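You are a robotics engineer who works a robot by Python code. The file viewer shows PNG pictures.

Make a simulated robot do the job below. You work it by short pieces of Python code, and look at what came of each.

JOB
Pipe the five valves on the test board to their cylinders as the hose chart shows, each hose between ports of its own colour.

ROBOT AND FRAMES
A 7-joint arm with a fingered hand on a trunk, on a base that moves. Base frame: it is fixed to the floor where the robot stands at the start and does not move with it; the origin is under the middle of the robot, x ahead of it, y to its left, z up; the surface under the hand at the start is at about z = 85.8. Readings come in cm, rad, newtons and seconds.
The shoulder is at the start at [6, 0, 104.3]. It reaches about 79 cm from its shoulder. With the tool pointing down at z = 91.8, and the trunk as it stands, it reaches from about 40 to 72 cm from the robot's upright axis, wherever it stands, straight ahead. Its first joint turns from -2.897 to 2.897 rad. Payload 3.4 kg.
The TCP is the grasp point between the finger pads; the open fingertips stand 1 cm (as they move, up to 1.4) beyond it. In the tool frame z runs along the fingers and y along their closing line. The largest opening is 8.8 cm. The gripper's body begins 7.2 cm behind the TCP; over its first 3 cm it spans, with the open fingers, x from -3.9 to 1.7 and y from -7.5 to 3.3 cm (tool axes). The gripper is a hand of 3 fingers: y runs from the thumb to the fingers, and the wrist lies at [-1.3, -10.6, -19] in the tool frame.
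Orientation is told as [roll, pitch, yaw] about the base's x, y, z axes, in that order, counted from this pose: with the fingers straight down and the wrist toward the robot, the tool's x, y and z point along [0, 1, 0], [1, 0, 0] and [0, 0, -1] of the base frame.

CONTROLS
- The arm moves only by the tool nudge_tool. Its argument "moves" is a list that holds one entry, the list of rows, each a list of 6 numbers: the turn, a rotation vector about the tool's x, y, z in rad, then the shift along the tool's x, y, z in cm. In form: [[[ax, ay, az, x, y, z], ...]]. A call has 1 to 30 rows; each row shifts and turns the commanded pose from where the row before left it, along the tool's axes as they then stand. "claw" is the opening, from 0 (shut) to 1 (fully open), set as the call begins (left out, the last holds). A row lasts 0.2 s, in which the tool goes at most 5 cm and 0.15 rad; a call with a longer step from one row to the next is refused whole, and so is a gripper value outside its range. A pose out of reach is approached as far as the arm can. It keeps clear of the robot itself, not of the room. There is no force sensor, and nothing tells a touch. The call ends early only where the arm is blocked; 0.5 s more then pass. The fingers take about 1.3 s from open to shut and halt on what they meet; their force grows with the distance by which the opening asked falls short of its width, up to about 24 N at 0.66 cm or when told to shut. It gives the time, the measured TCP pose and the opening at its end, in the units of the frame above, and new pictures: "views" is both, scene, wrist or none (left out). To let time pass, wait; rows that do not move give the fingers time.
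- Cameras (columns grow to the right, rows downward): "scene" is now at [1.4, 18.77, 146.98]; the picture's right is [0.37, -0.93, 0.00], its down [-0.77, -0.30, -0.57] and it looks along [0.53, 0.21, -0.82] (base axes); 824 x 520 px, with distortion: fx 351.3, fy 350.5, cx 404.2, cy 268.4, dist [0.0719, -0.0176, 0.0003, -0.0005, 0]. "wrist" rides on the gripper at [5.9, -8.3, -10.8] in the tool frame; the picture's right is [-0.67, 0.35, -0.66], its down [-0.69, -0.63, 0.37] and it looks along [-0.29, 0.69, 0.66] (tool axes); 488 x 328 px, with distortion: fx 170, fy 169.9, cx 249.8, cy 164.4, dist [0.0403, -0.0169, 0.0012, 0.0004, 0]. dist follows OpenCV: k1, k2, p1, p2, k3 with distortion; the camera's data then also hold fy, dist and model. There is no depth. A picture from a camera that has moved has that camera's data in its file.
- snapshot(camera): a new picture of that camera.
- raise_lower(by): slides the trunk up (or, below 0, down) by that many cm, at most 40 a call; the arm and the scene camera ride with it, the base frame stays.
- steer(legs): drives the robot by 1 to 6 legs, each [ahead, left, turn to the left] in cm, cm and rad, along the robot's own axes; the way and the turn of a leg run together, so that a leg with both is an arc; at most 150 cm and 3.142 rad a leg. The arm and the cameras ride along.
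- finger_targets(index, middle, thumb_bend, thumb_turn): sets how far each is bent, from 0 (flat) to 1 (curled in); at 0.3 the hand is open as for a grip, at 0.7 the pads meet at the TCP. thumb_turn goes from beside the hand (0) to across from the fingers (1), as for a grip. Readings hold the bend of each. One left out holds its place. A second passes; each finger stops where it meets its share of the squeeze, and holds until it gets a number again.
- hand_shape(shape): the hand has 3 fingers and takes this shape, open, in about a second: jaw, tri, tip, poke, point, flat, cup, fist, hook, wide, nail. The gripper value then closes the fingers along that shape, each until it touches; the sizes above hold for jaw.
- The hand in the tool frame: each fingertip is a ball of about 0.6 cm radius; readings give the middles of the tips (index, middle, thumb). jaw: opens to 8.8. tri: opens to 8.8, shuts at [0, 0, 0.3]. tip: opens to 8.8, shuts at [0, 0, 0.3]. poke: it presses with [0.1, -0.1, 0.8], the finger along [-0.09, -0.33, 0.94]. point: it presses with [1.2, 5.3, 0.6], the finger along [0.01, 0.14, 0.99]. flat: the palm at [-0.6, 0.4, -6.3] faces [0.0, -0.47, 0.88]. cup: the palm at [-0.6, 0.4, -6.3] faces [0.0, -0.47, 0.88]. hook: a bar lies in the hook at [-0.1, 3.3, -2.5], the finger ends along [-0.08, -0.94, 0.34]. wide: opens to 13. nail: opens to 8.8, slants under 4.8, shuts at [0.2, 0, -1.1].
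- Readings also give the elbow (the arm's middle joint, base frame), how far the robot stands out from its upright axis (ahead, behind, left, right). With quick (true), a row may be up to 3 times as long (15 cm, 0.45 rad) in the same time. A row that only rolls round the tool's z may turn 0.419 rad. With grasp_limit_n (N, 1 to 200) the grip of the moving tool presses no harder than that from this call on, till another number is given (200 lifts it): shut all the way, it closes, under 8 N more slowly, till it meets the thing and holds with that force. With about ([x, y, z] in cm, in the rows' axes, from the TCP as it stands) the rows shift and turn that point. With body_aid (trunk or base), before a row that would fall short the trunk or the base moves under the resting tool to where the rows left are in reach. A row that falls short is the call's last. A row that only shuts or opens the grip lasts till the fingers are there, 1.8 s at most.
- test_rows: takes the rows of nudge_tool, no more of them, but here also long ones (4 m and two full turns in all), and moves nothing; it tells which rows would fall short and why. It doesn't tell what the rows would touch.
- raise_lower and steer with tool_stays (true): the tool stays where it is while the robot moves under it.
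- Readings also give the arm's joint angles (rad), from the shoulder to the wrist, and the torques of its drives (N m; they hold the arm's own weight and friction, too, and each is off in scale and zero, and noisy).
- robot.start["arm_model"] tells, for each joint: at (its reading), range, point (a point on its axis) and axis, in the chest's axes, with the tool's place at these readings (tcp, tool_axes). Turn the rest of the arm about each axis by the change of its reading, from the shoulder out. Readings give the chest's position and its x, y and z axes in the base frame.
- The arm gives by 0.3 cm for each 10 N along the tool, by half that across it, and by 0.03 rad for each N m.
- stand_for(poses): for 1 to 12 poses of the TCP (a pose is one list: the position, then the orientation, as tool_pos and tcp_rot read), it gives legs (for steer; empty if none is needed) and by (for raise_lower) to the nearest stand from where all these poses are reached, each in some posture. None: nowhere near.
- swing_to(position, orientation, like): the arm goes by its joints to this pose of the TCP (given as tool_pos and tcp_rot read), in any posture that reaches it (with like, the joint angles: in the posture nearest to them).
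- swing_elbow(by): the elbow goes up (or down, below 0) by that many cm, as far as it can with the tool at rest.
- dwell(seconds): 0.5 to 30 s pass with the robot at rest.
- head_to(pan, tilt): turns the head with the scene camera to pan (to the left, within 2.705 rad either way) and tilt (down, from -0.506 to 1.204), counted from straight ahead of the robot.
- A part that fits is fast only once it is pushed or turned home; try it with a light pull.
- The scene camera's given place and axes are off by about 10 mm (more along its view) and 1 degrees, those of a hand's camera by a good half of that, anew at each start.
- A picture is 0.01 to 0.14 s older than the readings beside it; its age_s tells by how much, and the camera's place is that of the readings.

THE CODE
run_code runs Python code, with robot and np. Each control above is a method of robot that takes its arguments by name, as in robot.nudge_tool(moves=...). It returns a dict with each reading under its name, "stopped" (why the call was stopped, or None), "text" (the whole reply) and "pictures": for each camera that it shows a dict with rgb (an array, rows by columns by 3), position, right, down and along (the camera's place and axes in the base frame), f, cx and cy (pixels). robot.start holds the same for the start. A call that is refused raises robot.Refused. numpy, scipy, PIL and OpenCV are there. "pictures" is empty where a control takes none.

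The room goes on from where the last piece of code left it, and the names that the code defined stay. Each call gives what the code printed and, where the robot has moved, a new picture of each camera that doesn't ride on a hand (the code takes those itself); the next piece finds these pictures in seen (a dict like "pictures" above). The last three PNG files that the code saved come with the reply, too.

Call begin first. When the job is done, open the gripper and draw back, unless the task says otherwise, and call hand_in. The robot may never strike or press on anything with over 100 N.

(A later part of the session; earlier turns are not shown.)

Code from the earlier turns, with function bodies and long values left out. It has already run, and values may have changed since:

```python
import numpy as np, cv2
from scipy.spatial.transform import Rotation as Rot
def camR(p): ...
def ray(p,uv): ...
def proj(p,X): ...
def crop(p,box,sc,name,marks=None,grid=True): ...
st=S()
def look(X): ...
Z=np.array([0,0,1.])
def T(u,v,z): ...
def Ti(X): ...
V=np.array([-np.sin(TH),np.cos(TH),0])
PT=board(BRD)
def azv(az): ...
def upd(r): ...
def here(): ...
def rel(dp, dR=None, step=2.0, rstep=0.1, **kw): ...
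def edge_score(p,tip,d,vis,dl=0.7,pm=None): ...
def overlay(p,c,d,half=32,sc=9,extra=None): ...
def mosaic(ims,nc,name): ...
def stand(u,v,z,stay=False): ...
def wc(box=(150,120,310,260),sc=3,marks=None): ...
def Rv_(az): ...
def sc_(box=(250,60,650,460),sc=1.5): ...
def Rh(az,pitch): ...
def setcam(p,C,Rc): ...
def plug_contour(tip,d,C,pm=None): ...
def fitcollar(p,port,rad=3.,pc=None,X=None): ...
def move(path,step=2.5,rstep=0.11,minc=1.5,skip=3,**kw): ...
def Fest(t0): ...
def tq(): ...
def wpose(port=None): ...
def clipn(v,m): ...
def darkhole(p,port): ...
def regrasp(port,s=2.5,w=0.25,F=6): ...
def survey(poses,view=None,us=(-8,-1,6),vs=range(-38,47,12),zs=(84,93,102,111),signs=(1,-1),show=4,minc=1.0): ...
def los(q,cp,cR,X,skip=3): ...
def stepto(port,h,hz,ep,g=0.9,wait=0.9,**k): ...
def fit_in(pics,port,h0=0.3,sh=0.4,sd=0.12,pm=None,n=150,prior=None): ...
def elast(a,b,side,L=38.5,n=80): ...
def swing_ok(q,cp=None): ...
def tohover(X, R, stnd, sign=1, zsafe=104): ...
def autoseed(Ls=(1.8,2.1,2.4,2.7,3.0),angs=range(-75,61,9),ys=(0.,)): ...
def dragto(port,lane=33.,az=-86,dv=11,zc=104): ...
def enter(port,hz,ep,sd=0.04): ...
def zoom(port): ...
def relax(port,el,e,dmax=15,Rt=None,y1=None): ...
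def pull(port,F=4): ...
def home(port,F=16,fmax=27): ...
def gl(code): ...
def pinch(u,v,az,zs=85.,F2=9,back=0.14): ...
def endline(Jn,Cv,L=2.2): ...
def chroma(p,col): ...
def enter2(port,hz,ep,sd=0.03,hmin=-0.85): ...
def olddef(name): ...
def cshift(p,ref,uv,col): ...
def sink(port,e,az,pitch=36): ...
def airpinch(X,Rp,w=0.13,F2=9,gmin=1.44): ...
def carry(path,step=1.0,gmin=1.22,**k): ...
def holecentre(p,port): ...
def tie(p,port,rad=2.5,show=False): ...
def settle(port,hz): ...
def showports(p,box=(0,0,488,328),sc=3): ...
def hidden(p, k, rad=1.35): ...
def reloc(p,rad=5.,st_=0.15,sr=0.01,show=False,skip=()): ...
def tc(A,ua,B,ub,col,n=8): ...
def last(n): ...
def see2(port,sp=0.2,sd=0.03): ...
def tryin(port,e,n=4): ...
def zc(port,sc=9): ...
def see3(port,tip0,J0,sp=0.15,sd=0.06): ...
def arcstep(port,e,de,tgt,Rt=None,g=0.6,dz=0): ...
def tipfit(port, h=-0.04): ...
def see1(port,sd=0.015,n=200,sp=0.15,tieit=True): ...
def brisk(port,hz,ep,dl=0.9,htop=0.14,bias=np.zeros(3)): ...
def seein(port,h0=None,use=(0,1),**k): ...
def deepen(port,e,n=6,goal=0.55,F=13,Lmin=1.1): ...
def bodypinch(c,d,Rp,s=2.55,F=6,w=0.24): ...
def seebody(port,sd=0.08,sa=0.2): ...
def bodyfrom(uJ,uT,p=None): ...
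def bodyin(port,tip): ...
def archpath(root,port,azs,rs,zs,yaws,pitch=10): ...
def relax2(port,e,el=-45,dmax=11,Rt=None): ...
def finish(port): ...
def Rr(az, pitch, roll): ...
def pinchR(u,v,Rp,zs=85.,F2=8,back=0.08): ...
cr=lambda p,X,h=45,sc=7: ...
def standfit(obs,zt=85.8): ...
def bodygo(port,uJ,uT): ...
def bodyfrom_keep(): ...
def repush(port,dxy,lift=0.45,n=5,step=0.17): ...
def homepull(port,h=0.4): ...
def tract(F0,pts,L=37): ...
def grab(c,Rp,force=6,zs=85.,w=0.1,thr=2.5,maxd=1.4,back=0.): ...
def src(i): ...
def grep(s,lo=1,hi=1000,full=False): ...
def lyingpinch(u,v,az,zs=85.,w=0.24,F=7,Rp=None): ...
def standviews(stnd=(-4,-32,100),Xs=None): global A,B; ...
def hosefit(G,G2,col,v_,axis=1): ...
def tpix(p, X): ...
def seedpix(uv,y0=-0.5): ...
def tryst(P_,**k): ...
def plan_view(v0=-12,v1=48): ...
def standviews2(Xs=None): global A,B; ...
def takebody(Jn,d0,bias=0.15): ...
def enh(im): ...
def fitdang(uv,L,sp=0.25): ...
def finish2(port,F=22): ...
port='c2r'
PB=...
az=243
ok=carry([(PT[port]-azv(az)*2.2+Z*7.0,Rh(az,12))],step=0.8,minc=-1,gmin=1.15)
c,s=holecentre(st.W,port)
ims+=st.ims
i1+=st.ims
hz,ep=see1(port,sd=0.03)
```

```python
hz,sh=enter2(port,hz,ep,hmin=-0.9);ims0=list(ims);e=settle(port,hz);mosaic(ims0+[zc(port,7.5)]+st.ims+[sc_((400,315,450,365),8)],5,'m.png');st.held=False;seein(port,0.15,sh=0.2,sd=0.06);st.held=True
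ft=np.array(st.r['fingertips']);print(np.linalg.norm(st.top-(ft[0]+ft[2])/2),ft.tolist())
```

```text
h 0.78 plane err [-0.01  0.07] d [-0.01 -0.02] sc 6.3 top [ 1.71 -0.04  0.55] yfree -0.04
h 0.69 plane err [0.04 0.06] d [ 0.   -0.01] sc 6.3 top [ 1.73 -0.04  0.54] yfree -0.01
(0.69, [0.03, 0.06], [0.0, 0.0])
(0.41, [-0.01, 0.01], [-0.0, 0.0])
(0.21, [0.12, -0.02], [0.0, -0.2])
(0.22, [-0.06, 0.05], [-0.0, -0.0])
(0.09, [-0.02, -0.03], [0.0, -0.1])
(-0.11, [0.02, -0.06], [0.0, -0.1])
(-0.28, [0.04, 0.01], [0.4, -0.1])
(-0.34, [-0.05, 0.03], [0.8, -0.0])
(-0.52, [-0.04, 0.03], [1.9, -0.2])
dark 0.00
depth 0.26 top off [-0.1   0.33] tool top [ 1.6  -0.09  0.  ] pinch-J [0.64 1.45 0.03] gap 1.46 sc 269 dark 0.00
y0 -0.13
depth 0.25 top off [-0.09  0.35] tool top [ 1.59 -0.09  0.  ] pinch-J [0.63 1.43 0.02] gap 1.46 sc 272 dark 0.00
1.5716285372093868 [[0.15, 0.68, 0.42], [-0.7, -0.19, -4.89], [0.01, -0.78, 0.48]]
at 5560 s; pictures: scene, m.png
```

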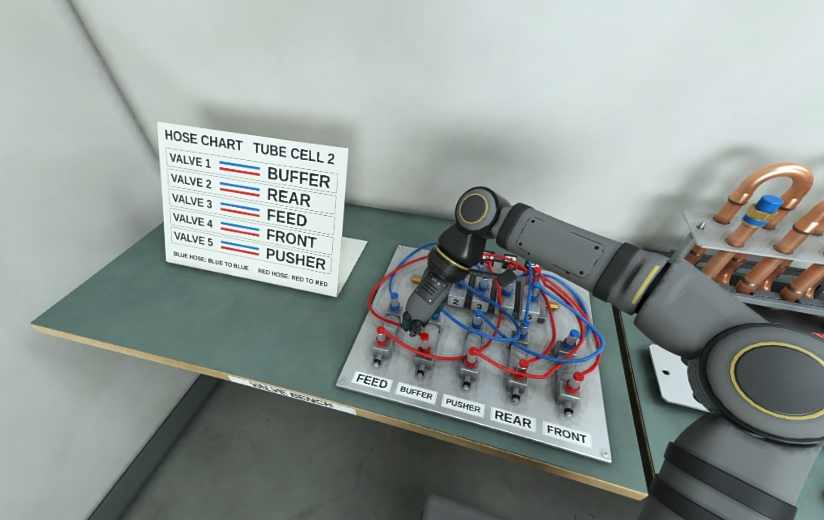

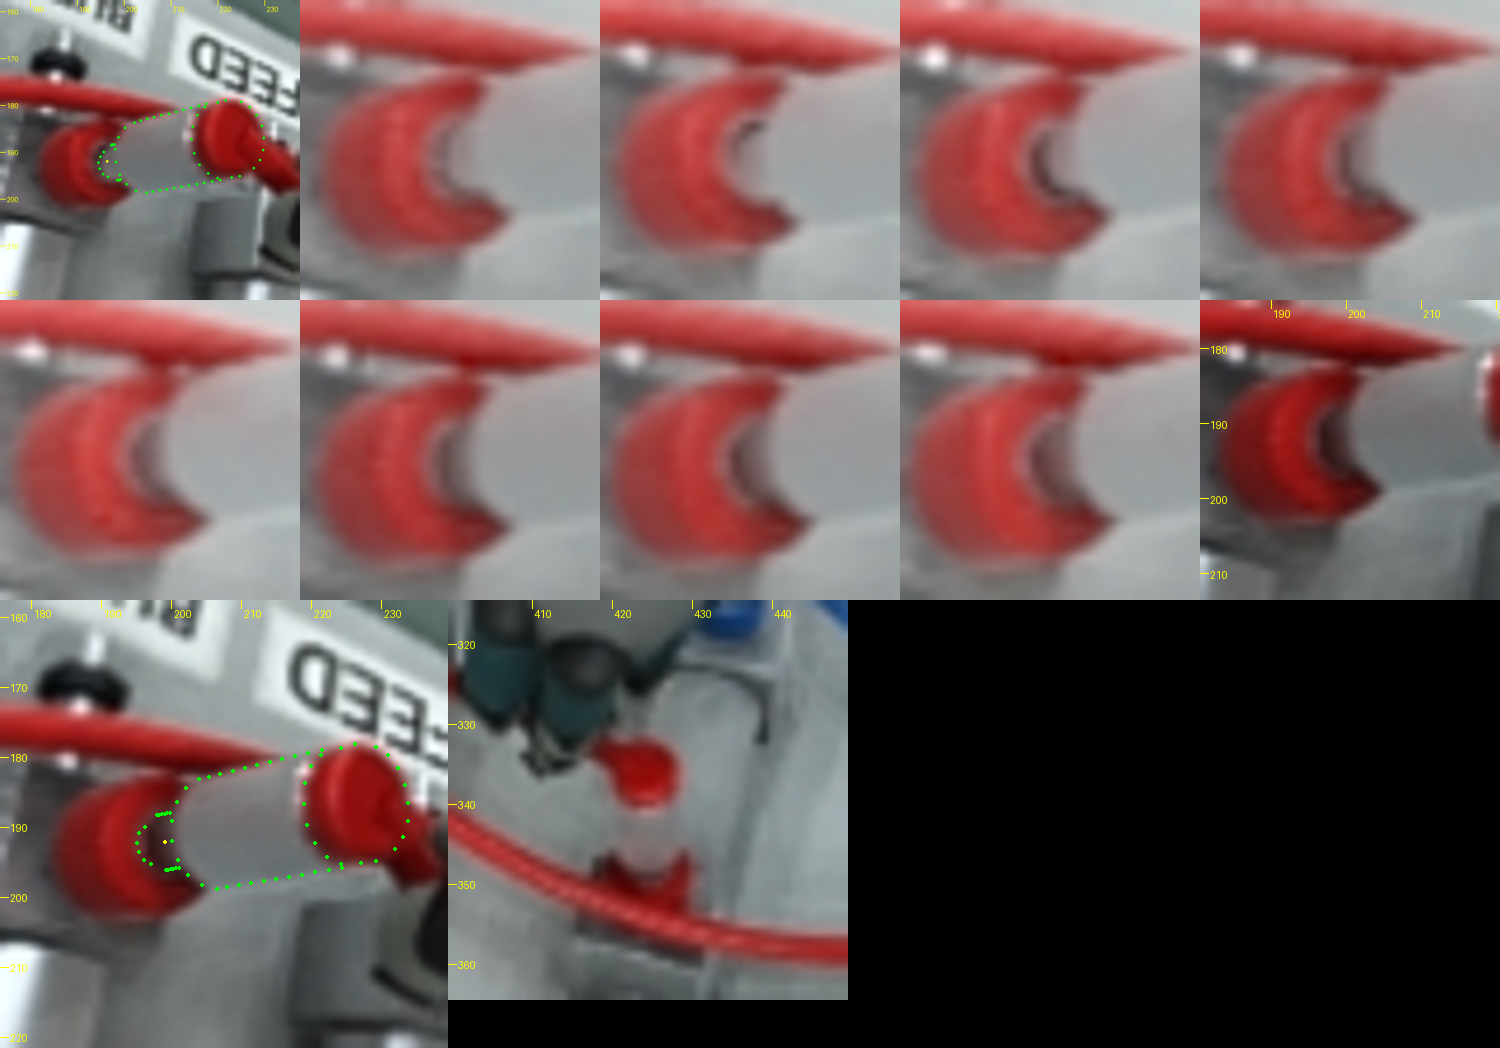

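```python
ims[:]=[];st.Lp=1.62;e=seein(port,0.26,sh=0.08,sd=0.06);rel(-clipn(e,0.35)*0.7,step=0.1);st.t0=tq();e=seein(port,0.26,sh=0.08,sd=0.06);e,ok=relax2(port,e,-36,dmax=9);print(ok,st.r['fingertips'],Ti(Fest(st.t0)).round(1))
st.held=False;e=seein(port,st.h,sh=0.25,sd=0.1);ims+=st.ims;st.held=True;ims.append(wc((170,140,290,250),3.7));ims.append(sc_((400,315,450,365),8))
mosaic(ims,4,'m.png')
```

```text
depth 0.26 top off [-0.1   0.35] tool top [ 1.59 -0.07  0.01] pinch-J [0.65 1.43 0.03] gap 1.46 sc 269 dark 0.00
depth 0.26 top off [0.01 0.13] tool top [ 1.57 -0.06  0.02] pinch-J [0.65 1.41 0.05] gap 1.46 sc 270 dark 0.00
depth 0.26 top off [ 0.11 -0.  ] tool top [ 1.5  -0.1  -0.18] pinch-J [ 0.6   1.4  -0.17] gap 1.46 sc 267 dark 0.00
depth 0.31 top off [ 0.05 -0.03] tool top [ 1.37 -0.11 -0.37] pinch-J [ 0.55  1.33 -0.38] gap 1.46 sc 280 dark 0.00
depth 0.27 top off [0.1  0.02] tool top [ 1.24 -0.12 -0.53] pinch-J [ 0.5   1.24 -0.56] gap 1.46 sc 277 dark 0.00
depth 0.30 top off [ 0.04 -0.03] tool top [ 1.11 -0.17 -0.73] pinch-J [ 0.41  1.19 -0.79] gap 1.46 sc 271 dark 0.00
True [[0.15, 0.68, 0.42], [-0.7, -0.19, -4.89], [0.01, -0.78, 0.48]] [ 0.2 -0.8  1.3]
depth 0.34 top off [ 0.02 -0.  ] tool top [ 1.1  -0.14 -0.7 ] pinch-J [ 0.44  1.17 -0.76] gap 1.46 sc 277 dark 0.00
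at 5564 s; pictures: scene, m.png
```

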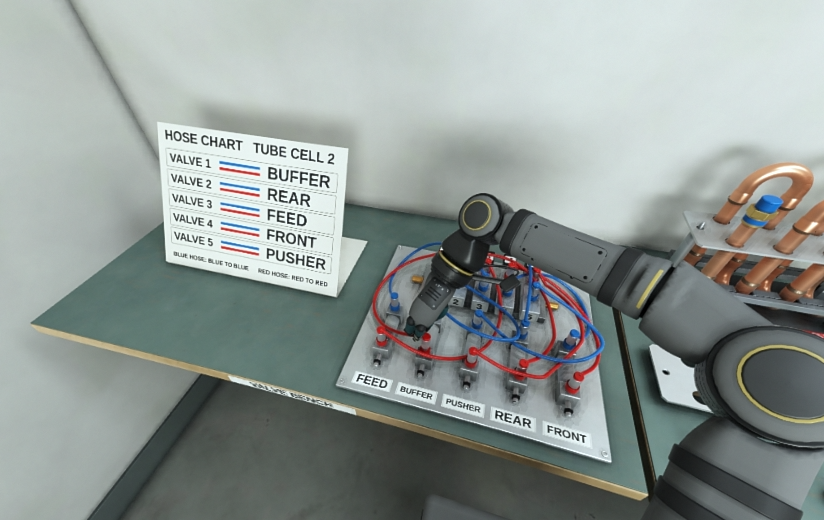

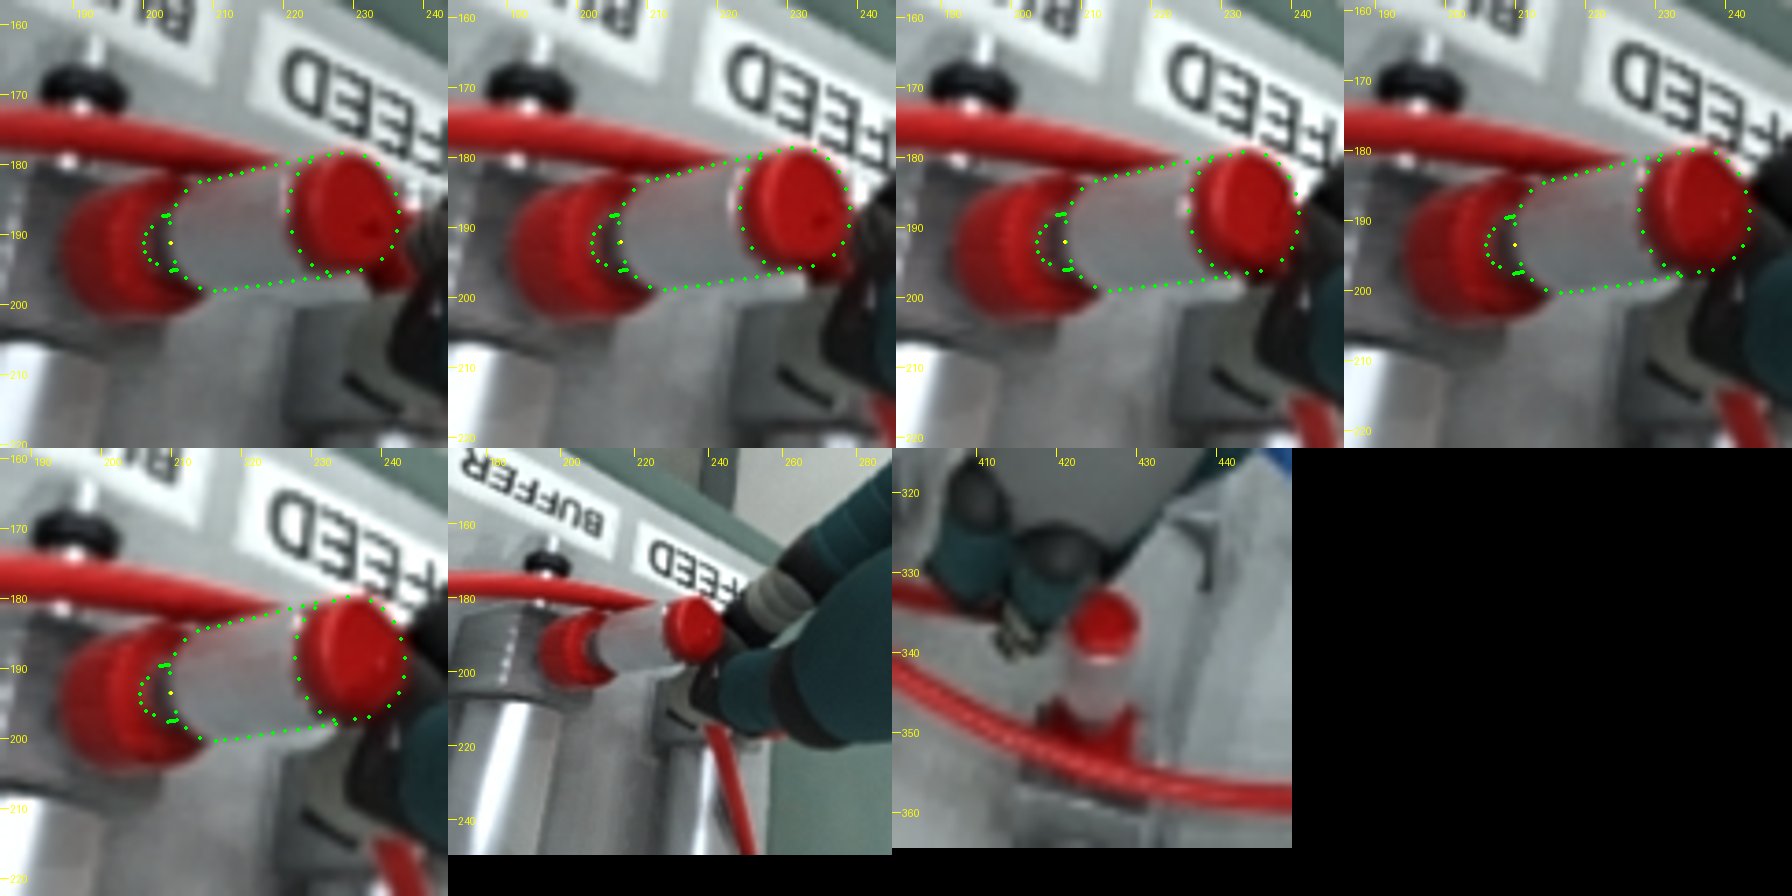

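```python
ims[:]=[];st.held=True;st.Lp=1.6
e=deepen(port,e,n=5,F=9,Lmin=1.1);print(st.r['fingertips'])
st.held=False;e=seein(port,st.h,sh=0.25,sd=0.1);ims+=st.ims;st.held=True;ims.append(wc((170,140,290,250),3.7))
mosaic(ims,4,'m.png')
```

```text
F [ 0.3 -1.2  3.9] depth 0.34 top off [-0.17 -0.02] tool top [ 0.96 -0.07 -0.95] pinch-J [ 0.46  1.06 -1.03] gap 1.56 sc 236 dark 0.00
F [ 0.5 -1.2  4. ] depth 0.37 top off [0.05 0.04] tool top [ 0.84 -0.11 -1.03] pinch-J [ 0.37  0.98 -1.14] gap 1.56 sc 251 dark 0.00
F [ 0.8 -1.2  5.6] depth 0.40 top off [0.02 0.05] tool top [ 0.74 -0.1  -1.18] pinch-J [ 0.35  0.92 -1.3 ] gap 1.56 sc 229 dark 0.00
F [ 0.9 -0.7  4.7] depth 0.43 top off [0.04 0.05] tool top [ 0.73 -0.11 -1.18] pinch-J [ 0.34  0.92 -1.3 ] gap 1.56 sc 225 dark 0.00
F [ 0.4 -1.2  4.8] depth 0.55 top off [ 0.02 -0.03] tool top [ 0.75 -0.09 -1.08] pinch-J [ 0.35  0.91 -1.21] gap 1.56 sc 247 dark 0.00
[[0.03, 0.72, 0.37], [-0.7, -0.19, -4.89], [0.15, -0.84, 0.34]]
depth 0.57 top off [ 0.01 -0.01] tool top [ 0.74 -0.08 -1.05] pinch-J [ 0.35  0.89 -1.18] gap 1.56 sc 245 dark 0.00
at 5568 s; pictures: scene, m.png
```

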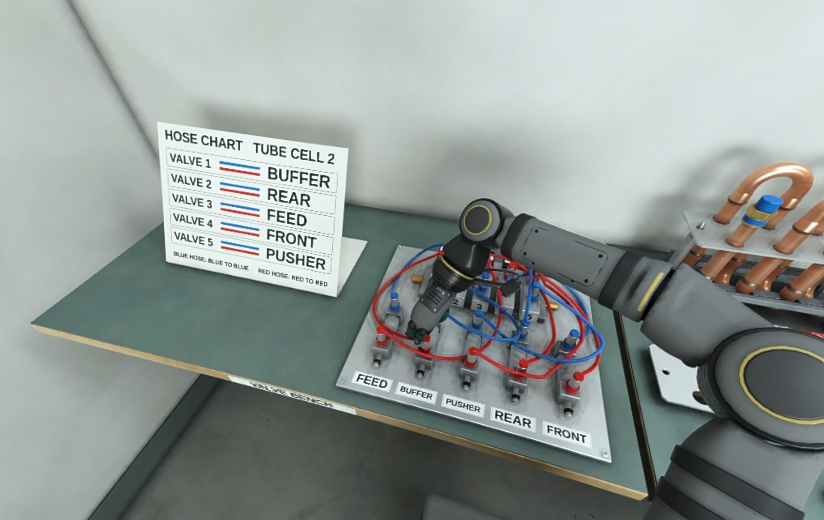

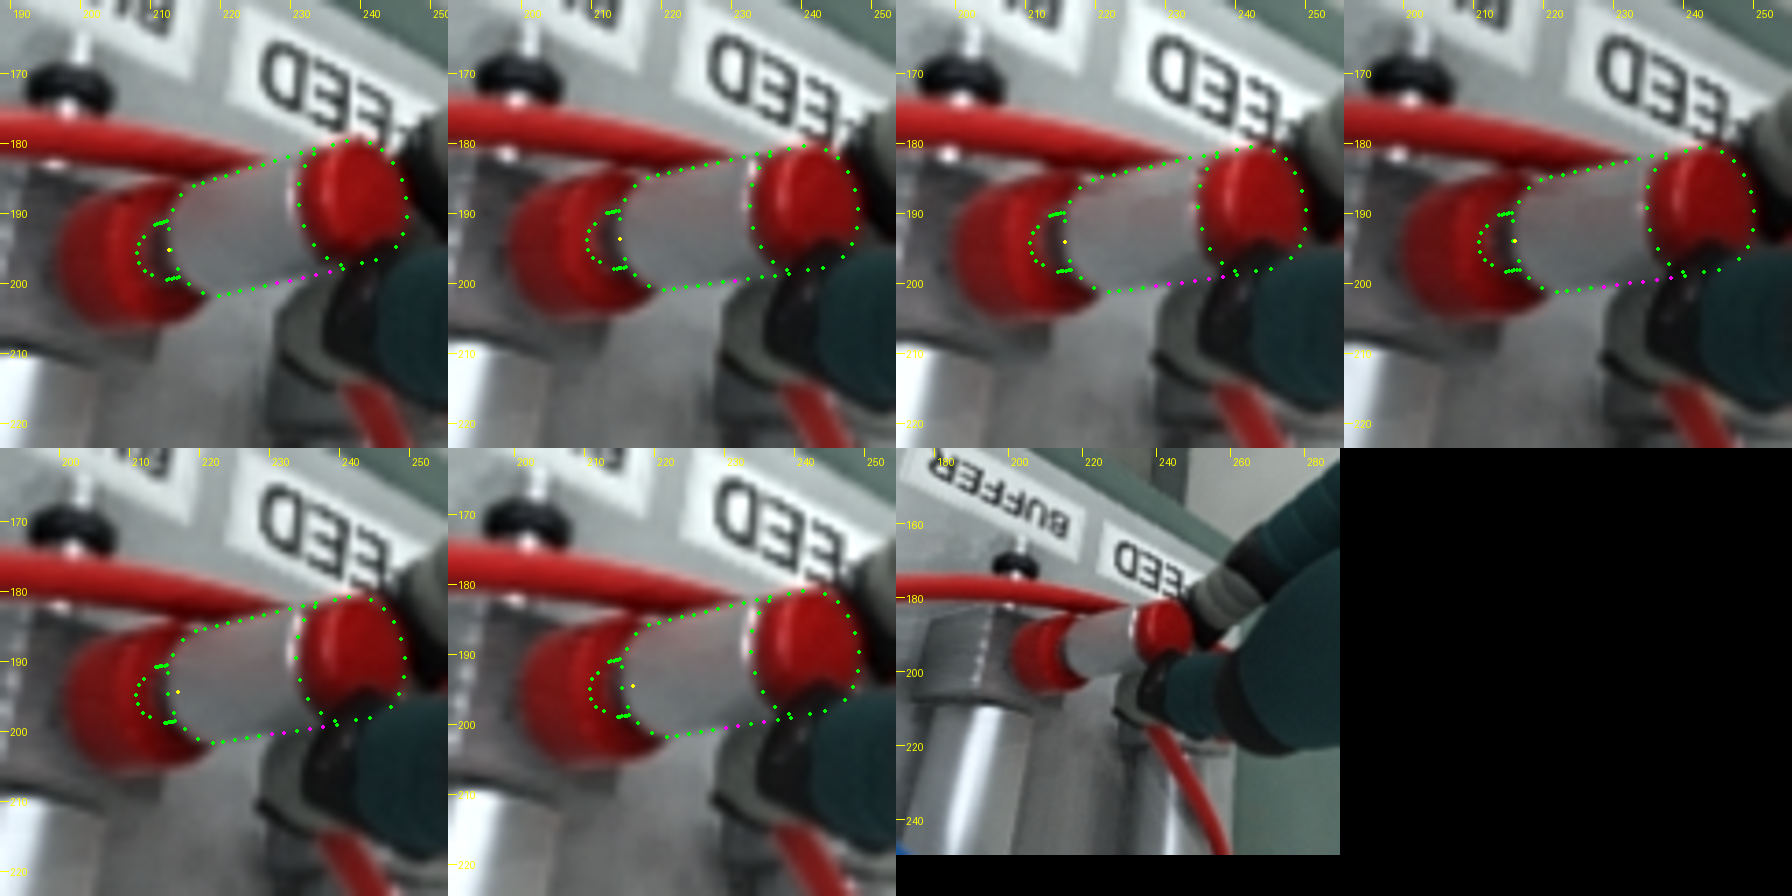

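```python
finish2(port)
```

```text
depth 0.70 top off [-0.19  0.06] tool top [ 0.77  0.16 -1.07] pinch-J [ 0.58  0.81 -1.19] gap 3.59 sc 270 dark 0.00
err [ 0.    0.03 -0.01]
gap 2.14 [[0.14, 0.98, 0.34], [-0.66, -0.32, -4.81], [0.05, -1.16, 0.2]]
[(0.05, 4), (0.1, 8), (0.2, 11), (0.29, 14), (0.43, 16), (0.68, 16), (0.86, 14), (0.91, 18)] [[0.06, 0.88, 0.29], [-0.68, -0.19, -4.93], [-0.4, -0.95, 0.17]]
pull [-1.6, -2.6, -2.6] gap 2.39
depth 1.21 top off [-0.15 -0.03] tool top [ 0.22 -0.01  1.31] pinch-J [-0.02 -0.04  1.03] gap 3.46 sc 225 dark 0.00
c2r True 20
at 5596 s; pictures: scene, m.png
```

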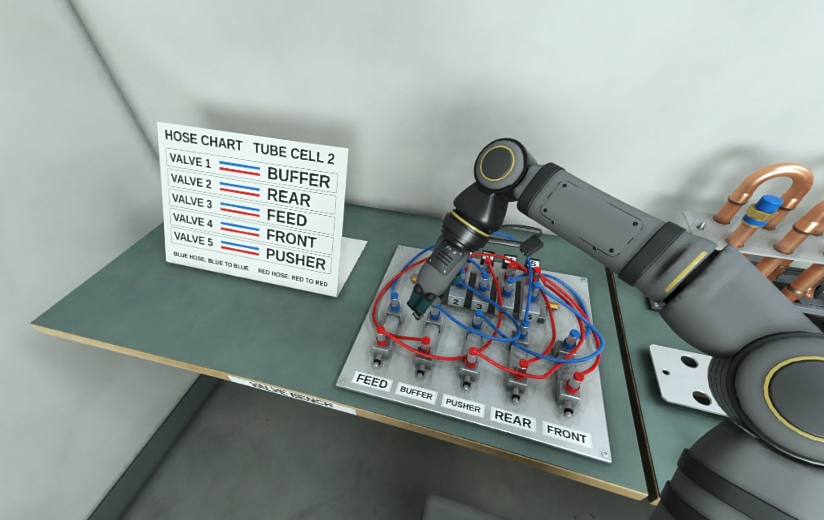

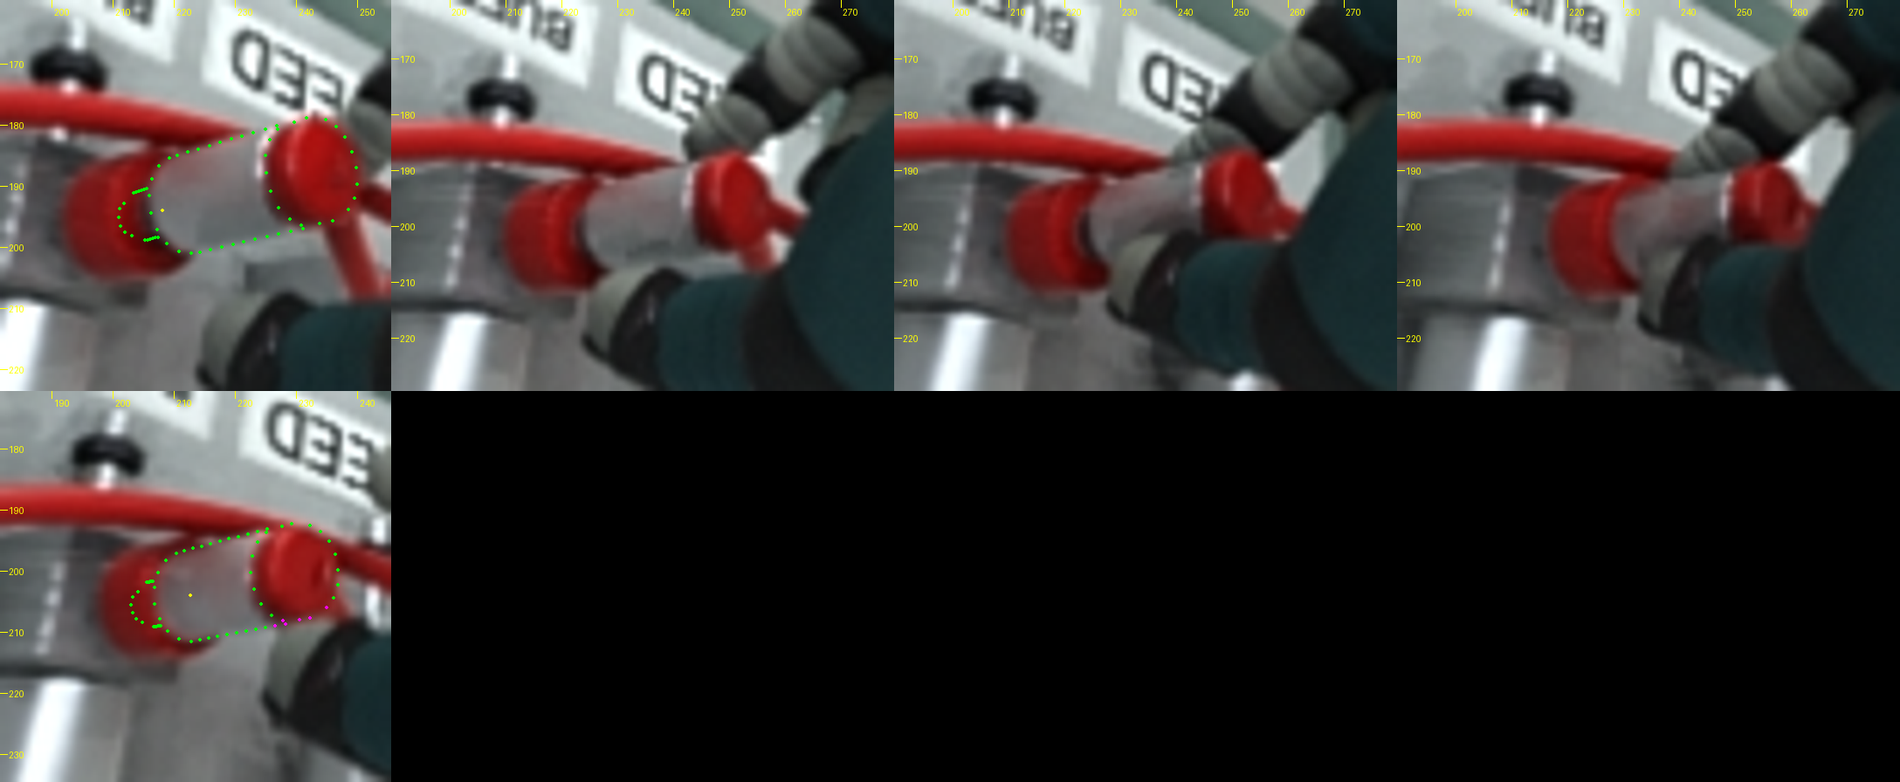

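```python
ims[:]=[];st.held=False;st.Lp=None;rel(-Z*7,step=1.2);st.h=1.2
if regrasp(port):
    st.h=1.15;home(port,F=22,fmax=22);ok=pull(port,F=6);print(ok,st.h)
    rel(Z*7,step=1.5);wpose()
mosaic(ims,4,'m.png')
```

```text
depth 1.22 top off [-0.14 -0.12] tool top [ 0.48 -0.14  1.18] pinch-J [-0.01  0.27  0.95] gap 3.46 sc 247 dark 0.00
err [-0.01  0.03 -0.04]
gap 2.22 [[-0.04, 1.02, 0.4], [-0.69, -0.29, -4.9], [0.03, -1.2, 0.18]]
[(0.08, 5), (0.11, 10), (0.16, 12), (0.19, 16), (0.35, 18), (0.54, 18)] [[0.13, 0.89, 0.41], [-0.76, -0.17, -4.87], [-0.26, -1.04, 0.1]]
pull [-5.1, -6.7, -7.3] gap 2.15
depth 1.21 top off [-0.16  0.02] tool top [ 0.4  -0.03  1.08] pinch-J [0.05 0.17 0.84] gap 3.52 sc 258 dark 0.00
True 1.2096817642811524
at 5622 s; pictures: scene, m.png
```

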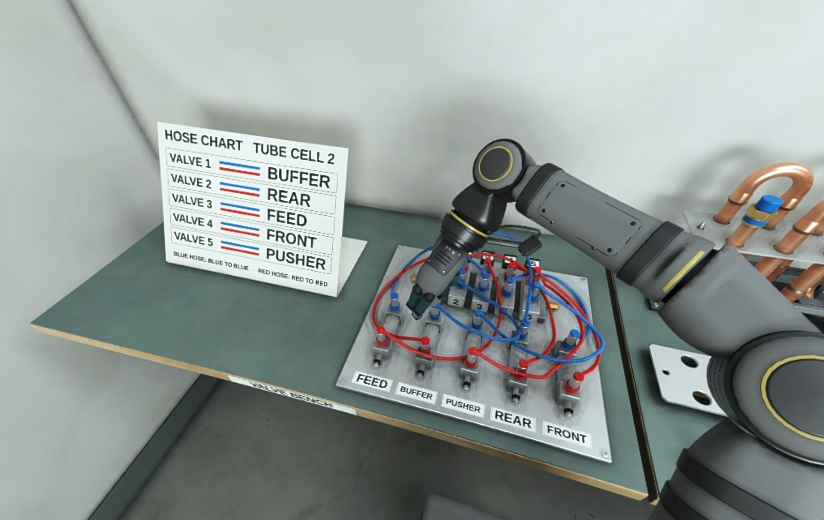

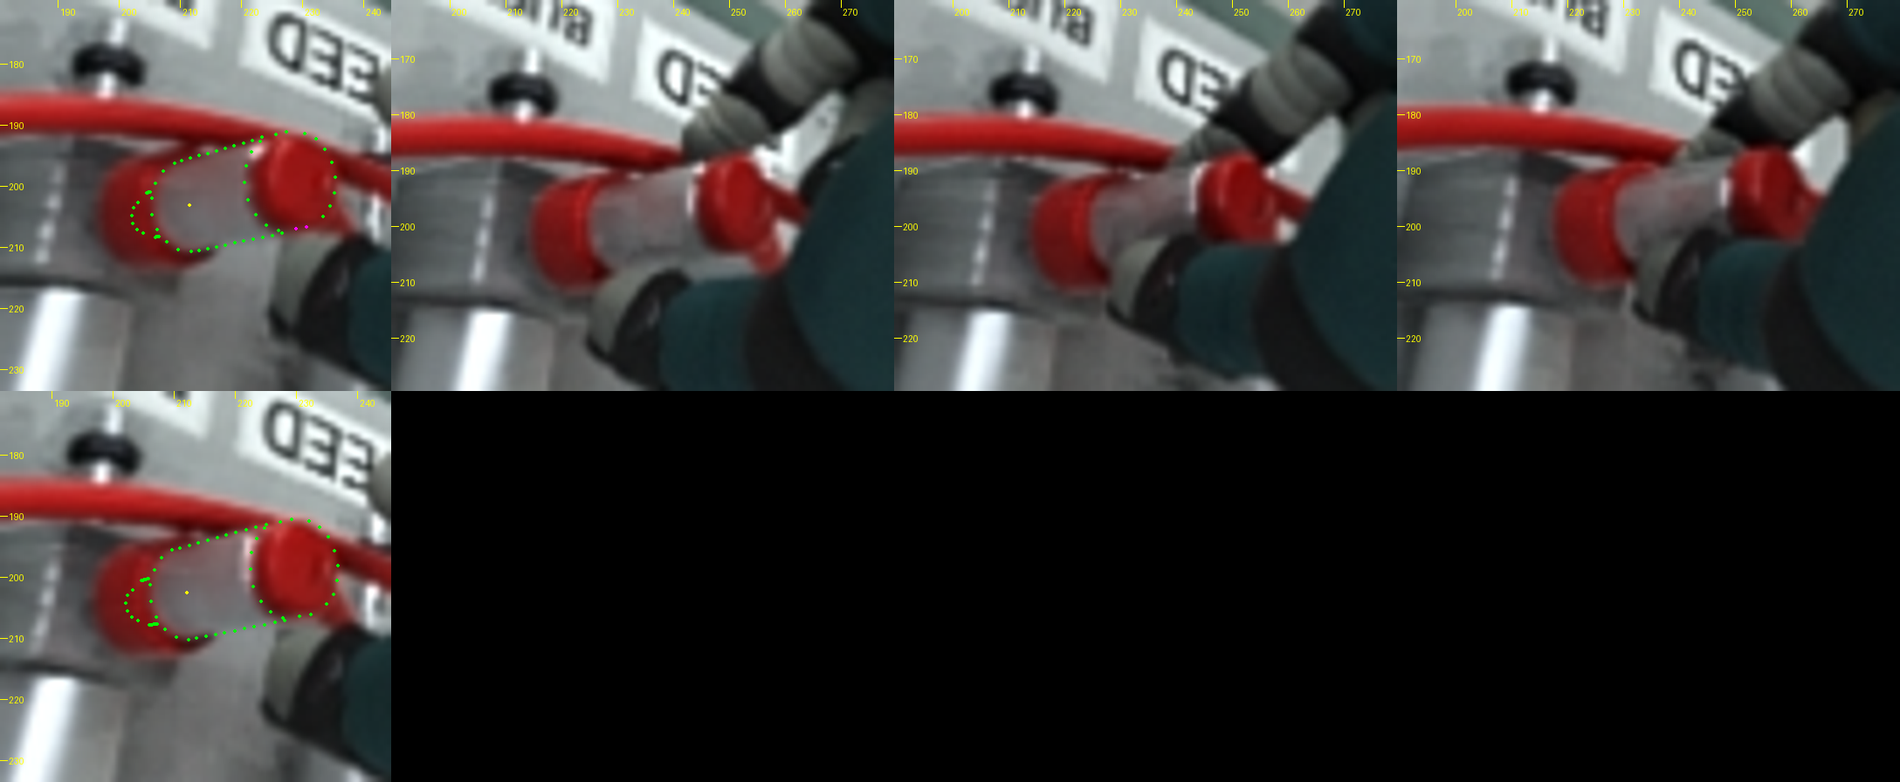

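```python
move([(st.p+Z*5,st.R)],minc=0.5);stand(-8,-37,101,stay=True);move([(T(38,-12,106),Rh(180,5)),(T(40,-14,108),Rv_(118))],minc=0.5)
Ri=Rot.from_rotvec(V*np.radians(-25)).as_matrix()@Rv_(113);print(Ti(Ri[:,2]),Ti(Ri@np.array([5.9,-8.3,-10.8])))
for u_,z_ in ((38,100),(46,100),(55,102)):
    o=tryst([(T(u_,-12,z_+4),Ri),(T(u_,-12,z_),Ri),(T(u_,-36,z_),Ri)],us=(-22,-15,-8,-1),vs=(-38,-30,-22),zs=(95,102,110),show=3)
last('tie');last('fit_in');last('reloc')
```

```text
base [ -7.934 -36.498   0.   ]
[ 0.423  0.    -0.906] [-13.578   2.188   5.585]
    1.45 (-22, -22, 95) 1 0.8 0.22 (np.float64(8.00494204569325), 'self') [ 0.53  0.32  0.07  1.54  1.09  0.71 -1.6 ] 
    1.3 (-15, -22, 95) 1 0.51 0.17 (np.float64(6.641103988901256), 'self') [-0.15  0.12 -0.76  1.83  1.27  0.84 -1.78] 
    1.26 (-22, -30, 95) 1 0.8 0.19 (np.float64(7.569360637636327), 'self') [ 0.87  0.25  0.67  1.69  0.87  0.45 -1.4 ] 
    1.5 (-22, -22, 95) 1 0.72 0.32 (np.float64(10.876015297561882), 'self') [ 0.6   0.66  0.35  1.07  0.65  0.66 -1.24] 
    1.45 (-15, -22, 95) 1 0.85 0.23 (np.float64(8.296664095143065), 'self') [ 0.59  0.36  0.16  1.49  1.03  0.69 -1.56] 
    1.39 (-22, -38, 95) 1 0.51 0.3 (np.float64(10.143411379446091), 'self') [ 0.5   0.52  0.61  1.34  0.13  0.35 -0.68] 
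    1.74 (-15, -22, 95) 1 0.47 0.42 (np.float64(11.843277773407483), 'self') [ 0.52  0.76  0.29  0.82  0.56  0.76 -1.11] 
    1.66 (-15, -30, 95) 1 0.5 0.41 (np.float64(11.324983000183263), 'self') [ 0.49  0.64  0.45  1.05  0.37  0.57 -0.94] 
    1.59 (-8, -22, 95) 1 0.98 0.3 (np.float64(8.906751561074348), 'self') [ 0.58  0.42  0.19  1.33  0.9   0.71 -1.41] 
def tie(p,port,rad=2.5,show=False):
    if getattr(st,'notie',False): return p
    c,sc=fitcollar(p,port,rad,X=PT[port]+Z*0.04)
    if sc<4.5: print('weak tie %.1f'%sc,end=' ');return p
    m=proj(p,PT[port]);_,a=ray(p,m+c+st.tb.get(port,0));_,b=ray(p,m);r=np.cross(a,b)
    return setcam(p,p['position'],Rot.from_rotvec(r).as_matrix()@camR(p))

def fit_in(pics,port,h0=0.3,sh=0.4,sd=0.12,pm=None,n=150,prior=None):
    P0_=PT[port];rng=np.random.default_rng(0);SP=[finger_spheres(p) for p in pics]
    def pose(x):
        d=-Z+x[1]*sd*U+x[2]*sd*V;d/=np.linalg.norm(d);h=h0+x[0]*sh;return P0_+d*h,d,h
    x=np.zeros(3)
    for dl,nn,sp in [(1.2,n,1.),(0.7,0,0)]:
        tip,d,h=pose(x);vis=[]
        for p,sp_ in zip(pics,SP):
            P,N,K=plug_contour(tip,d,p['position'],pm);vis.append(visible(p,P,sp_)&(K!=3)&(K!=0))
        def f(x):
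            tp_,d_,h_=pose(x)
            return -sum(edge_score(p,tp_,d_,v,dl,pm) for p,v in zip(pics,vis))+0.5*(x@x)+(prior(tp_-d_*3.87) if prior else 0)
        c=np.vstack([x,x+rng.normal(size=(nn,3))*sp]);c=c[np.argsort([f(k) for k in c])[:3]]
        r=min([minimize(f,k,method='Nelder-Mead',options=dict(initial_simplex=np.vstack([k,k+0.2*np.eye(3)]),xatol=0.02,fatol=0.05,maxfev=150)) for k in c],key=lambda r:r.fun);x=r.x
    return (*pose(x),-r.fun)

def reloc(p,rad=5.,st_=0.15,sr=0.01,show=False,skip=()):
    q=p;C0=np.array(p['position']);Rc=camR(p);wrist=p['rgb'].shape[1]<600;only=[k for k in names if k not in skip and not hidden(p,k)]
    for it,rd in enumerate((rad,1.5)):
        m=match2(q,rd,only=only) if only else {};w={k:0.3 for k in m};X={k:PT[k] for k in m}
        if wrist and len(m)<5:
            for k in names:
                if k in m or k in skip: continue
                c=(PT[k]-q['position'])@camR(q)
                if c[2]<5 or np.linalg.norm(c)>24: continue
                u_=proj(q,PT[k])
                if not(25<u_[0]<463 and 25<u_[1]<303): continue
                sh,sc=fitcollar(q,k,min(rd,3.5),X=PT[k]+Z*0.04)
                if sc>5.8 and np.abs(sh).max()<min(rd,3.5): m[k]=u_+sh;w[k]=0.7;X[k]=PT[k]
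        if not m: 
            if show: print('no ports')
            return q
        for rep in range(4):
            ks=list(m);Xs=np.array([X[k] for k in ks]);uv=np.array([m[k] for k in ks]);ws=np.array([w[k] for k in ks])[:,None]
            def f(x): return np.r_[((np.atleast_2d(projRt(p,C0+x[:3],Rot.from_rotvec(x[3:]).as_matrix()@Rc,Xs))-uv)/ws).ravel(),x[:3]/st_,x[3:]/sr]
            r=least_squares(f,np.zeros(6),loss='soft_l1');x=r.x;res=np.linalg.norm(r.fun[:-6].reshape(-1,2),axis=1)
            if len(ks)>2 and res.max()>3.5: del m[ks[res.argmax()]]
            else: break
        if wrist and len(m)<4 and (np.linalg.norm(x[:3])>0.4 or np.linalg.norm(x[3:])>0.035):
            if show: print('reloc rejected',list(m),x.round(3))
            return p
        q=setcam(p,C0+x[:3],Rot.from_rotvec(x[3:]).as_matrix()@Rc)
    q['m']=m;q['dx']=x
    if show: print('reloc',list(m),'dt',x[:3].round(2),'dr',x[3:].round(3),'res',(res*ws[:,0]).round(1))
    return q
at 5632 s; pictures: scene
```

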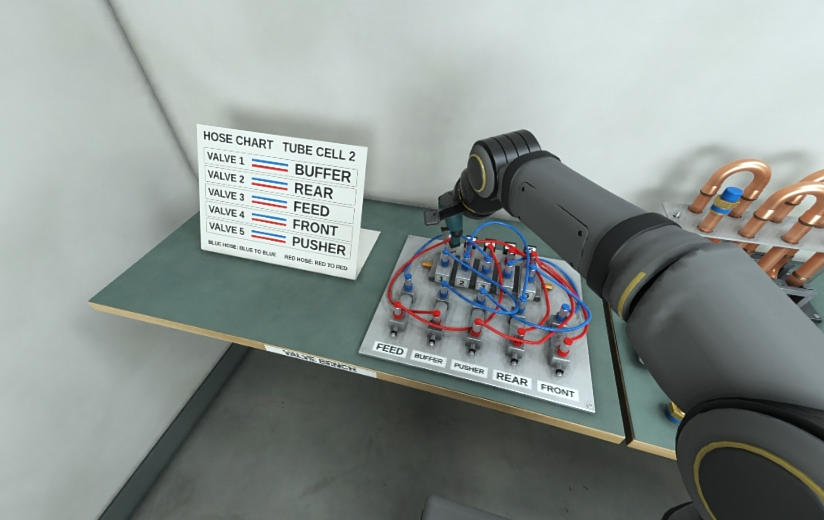

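```python
Ri=Rot.from_rotvec(V*np.radians(-14)).as_matrix()@Rv_(110)
stand(-15,-27,95,stay=True)
VW=[]
for u_,z_,vs_ in ((37,100,(-10,-23,-37)),(45,100.5,(-37,-23,-10)),(53,101.5,(-15,-23,-31))):
    for v_ in vs_:
        move([(T(u_,v_,z_),Ri)],minc=1.0);upd(robot.dwell(seconds=0.5));here();VW.append(reloc(st.wp))
    print(st.q.round(2))
mosaic([crop(p,(0,90,400,328),1.55,None) for p in VW],3,'m.png')
```

```text
base [-15.459 -27.015   0.006]
[ 0.75  0.05  0.33  1.78  0.79  0.74 -1.25]
through err [-0.247  0.042  0.46 ]
[-0.15  0.31  0.18  1.45 -0.14  0.51  0.  ]
[ 0.41  0.66  0.43  0.93  0.1   0.77 -0.59]
at 5656 s; pictures: scene, m.png
```

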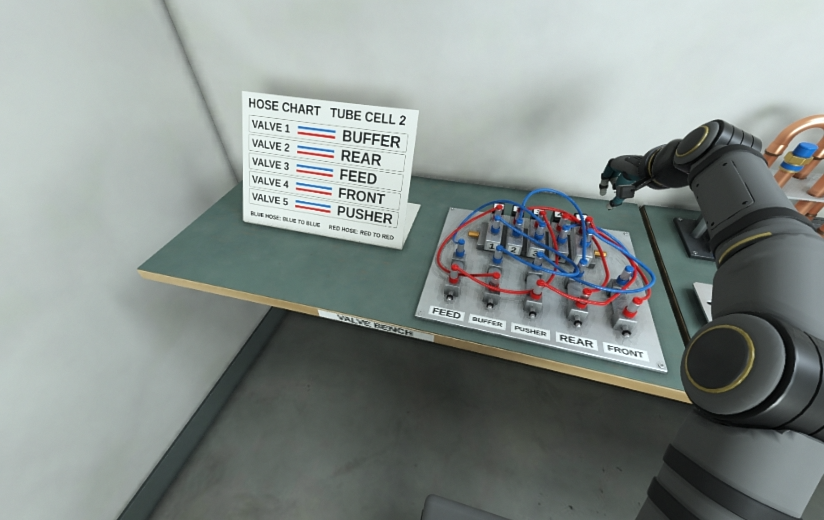

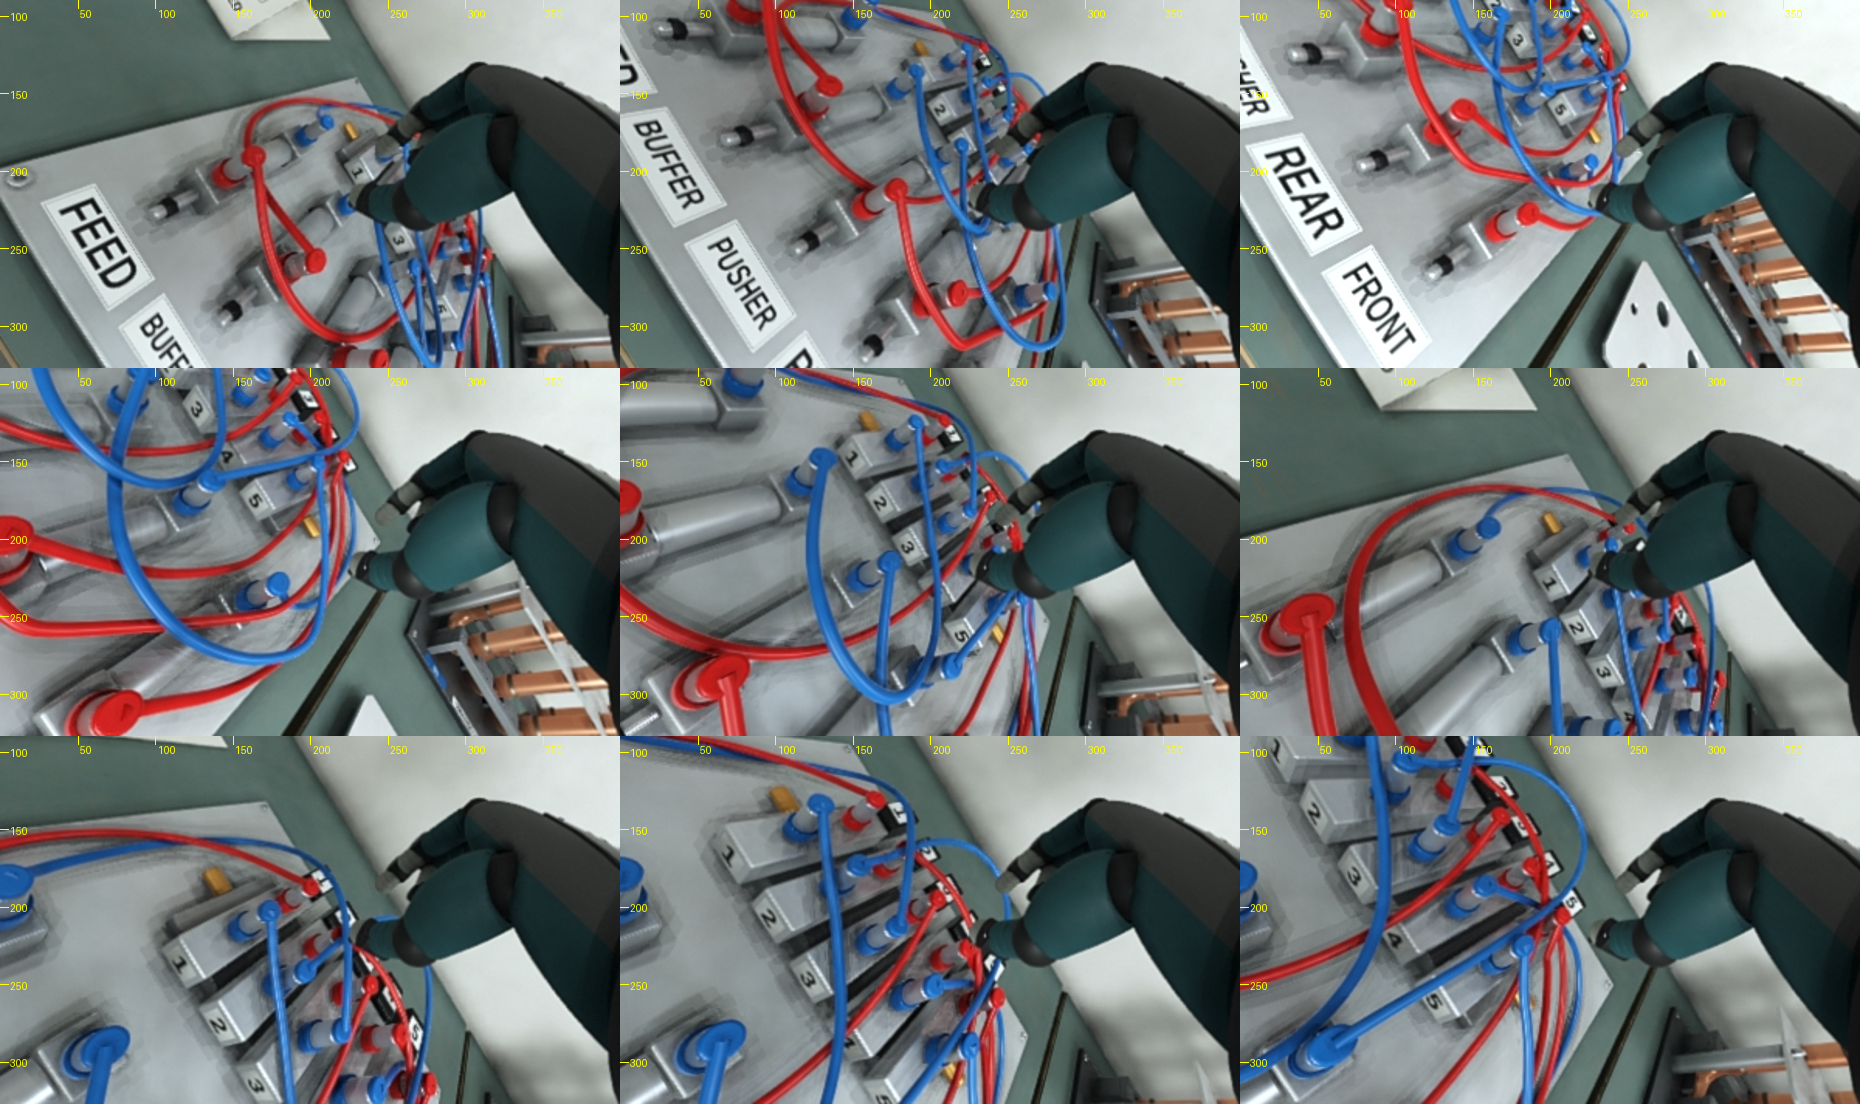

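```python
import io,contextlib
tbsave=dict(st.tb);st.tb.clear()
def depthfit(p,k):
    with contextlib.redirect_stdout(io.StringIO()):
        c,sc=fitcollar(p,k,3.0,X=PT[k]+Z*0.04)
    m=proj(p,PT[k]);_,a=ray(p,m+c);_,b=ray(p,m);q=setcam(p,p['position'],Rot.from_rotvec(np.cross(a,b)).as_matrix()@camR(p))
    hs=np.arange(0.4,1.6,0.05);tip=PT[k]-Z*1.2;P,N,K=plug_contour(tip,-Z,q['position'],None);vis=(K!=3)&(K!=0)
    s=[edge_score(q,PT[k]-Z*h,-Z,vis,0.7,None) for h in hs];i=int(np.argmax(s));return q,hs[i],s[i],sc
res={};tiles=[]
from PIL import ImageDraw
order=[a+str(i)+c for a,c in (('c','r'),('c','b'),('v','b'),('v','r')) for i in range(1,6)]
for k in order:
    cand=[]
    for j,p in enumerate(VW):
        uv=proj(p,PT[k]+Z*1.3);dv=PT[k]-p['position'];D=np.linalg.norm(dv)
        if not(20<uv[0]<300 and 20<uv[1]<310) or D>27 or np.hypot(dv[0],dv[1])/D<0.4: continue
        if uv[0]>218 and 150<uv[1]<240: continue
        q,h,s,sc=depthfit(p,k);cand.append((s,j,h,sc,q))
    cand.sort(key=lambda t:-t[0]);print(k,[(j,round(float(h),2),int(s),round(float(sc),1)) for s,j,h,sc,q in cand[:4]])
    s,j,h,sc,q=cand[0];im=overlay(q,PT[k]+Z*1.1,-Z,22,8,[PT[k]]).convert('RGB');ImageDraw.Draw(im).text((20,im.size[1]-20),'%s view%d h=%.2f'%(k,j,h),fill=(255,255,0));tiles.append(im)
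mosaic(tiles,5,'m.png')
```

```text
c1r [(0, 1.1, 234, 4.9), (1, 1.25, 213, 4.2)]
c2r [(0, 1.25, 241, 4.2), (1, 1.15, 227, 4.2)]
c3r [(1, 1.05, 244, 5.4), (2, 1.05, 235, 5.3)]
c4r [(1, 1.15, 246, 5.3), (2, 1.15, 237, 5.6)]
c5r [(2, 1.15, 255, 6.4)]
c1b [(5, 1.15, 250, 4.6), (0, 1.15, 224, 4.9), (4, 1.25, 205, 5.5)]
c2b [(5, 1.2, 241, 4.5), (4, 1.3, 197, 4.4)]
c3b [(4, 1.15, 221, 4.9), (1, 1.05, 210, 4.8), (3, 1.25, 194, 5.5)]
c4b [(4, 1.15, 227, 4.4), (2, 1.05, 223, 5.2), (3, 1.15, 218, 4.9)]
c5b [(3, 1.15, 248, 5.4)]
v1b [(6, 1.15, 230, 4.8), (7, 1.2, 222, 4.6)]
v2b [(6, 1.25, 224, 3.6), (4, 1.2, 210, 5.2), (8, 1.1, 198, 4.7), (7, 1.05, 196, 4.4)]
v3b [(6, 1.2, 241, 5.1), (7, 1.15, 232, 5.2), (8, 1.2, 228, 5.3)]
v4b [(7, 1.1, 255, 5.1), (8, 1.1, 215, 5.1)]
v5b [(7, 1.25, 233, 5.4), (8, 1.1, 219, 4.9), (3, 1.1, 206, 5.6)]
v1r [(6, 1.2, 234, 5.2), (7, 1.15, 233, 5.6)]
v2r [(6, 1.05, 210, 5.5), (8, 0.65, 190, 4.1), (7, 0.4, 186, 4.4)]
v3r [(8, 1.1, 247, 5.8), (6, 0.9, 234, 3.8), (7, 1.6, 211, 4.2)]
v4r [(7, 1.1, 217, 5.5), (8, 1.45, 216, 4.8)]
v5r [(8, 1.4, 221, 4.7), (7, 0.8, 198, 3.9)]
at 5656 s; pictures: m.png
```

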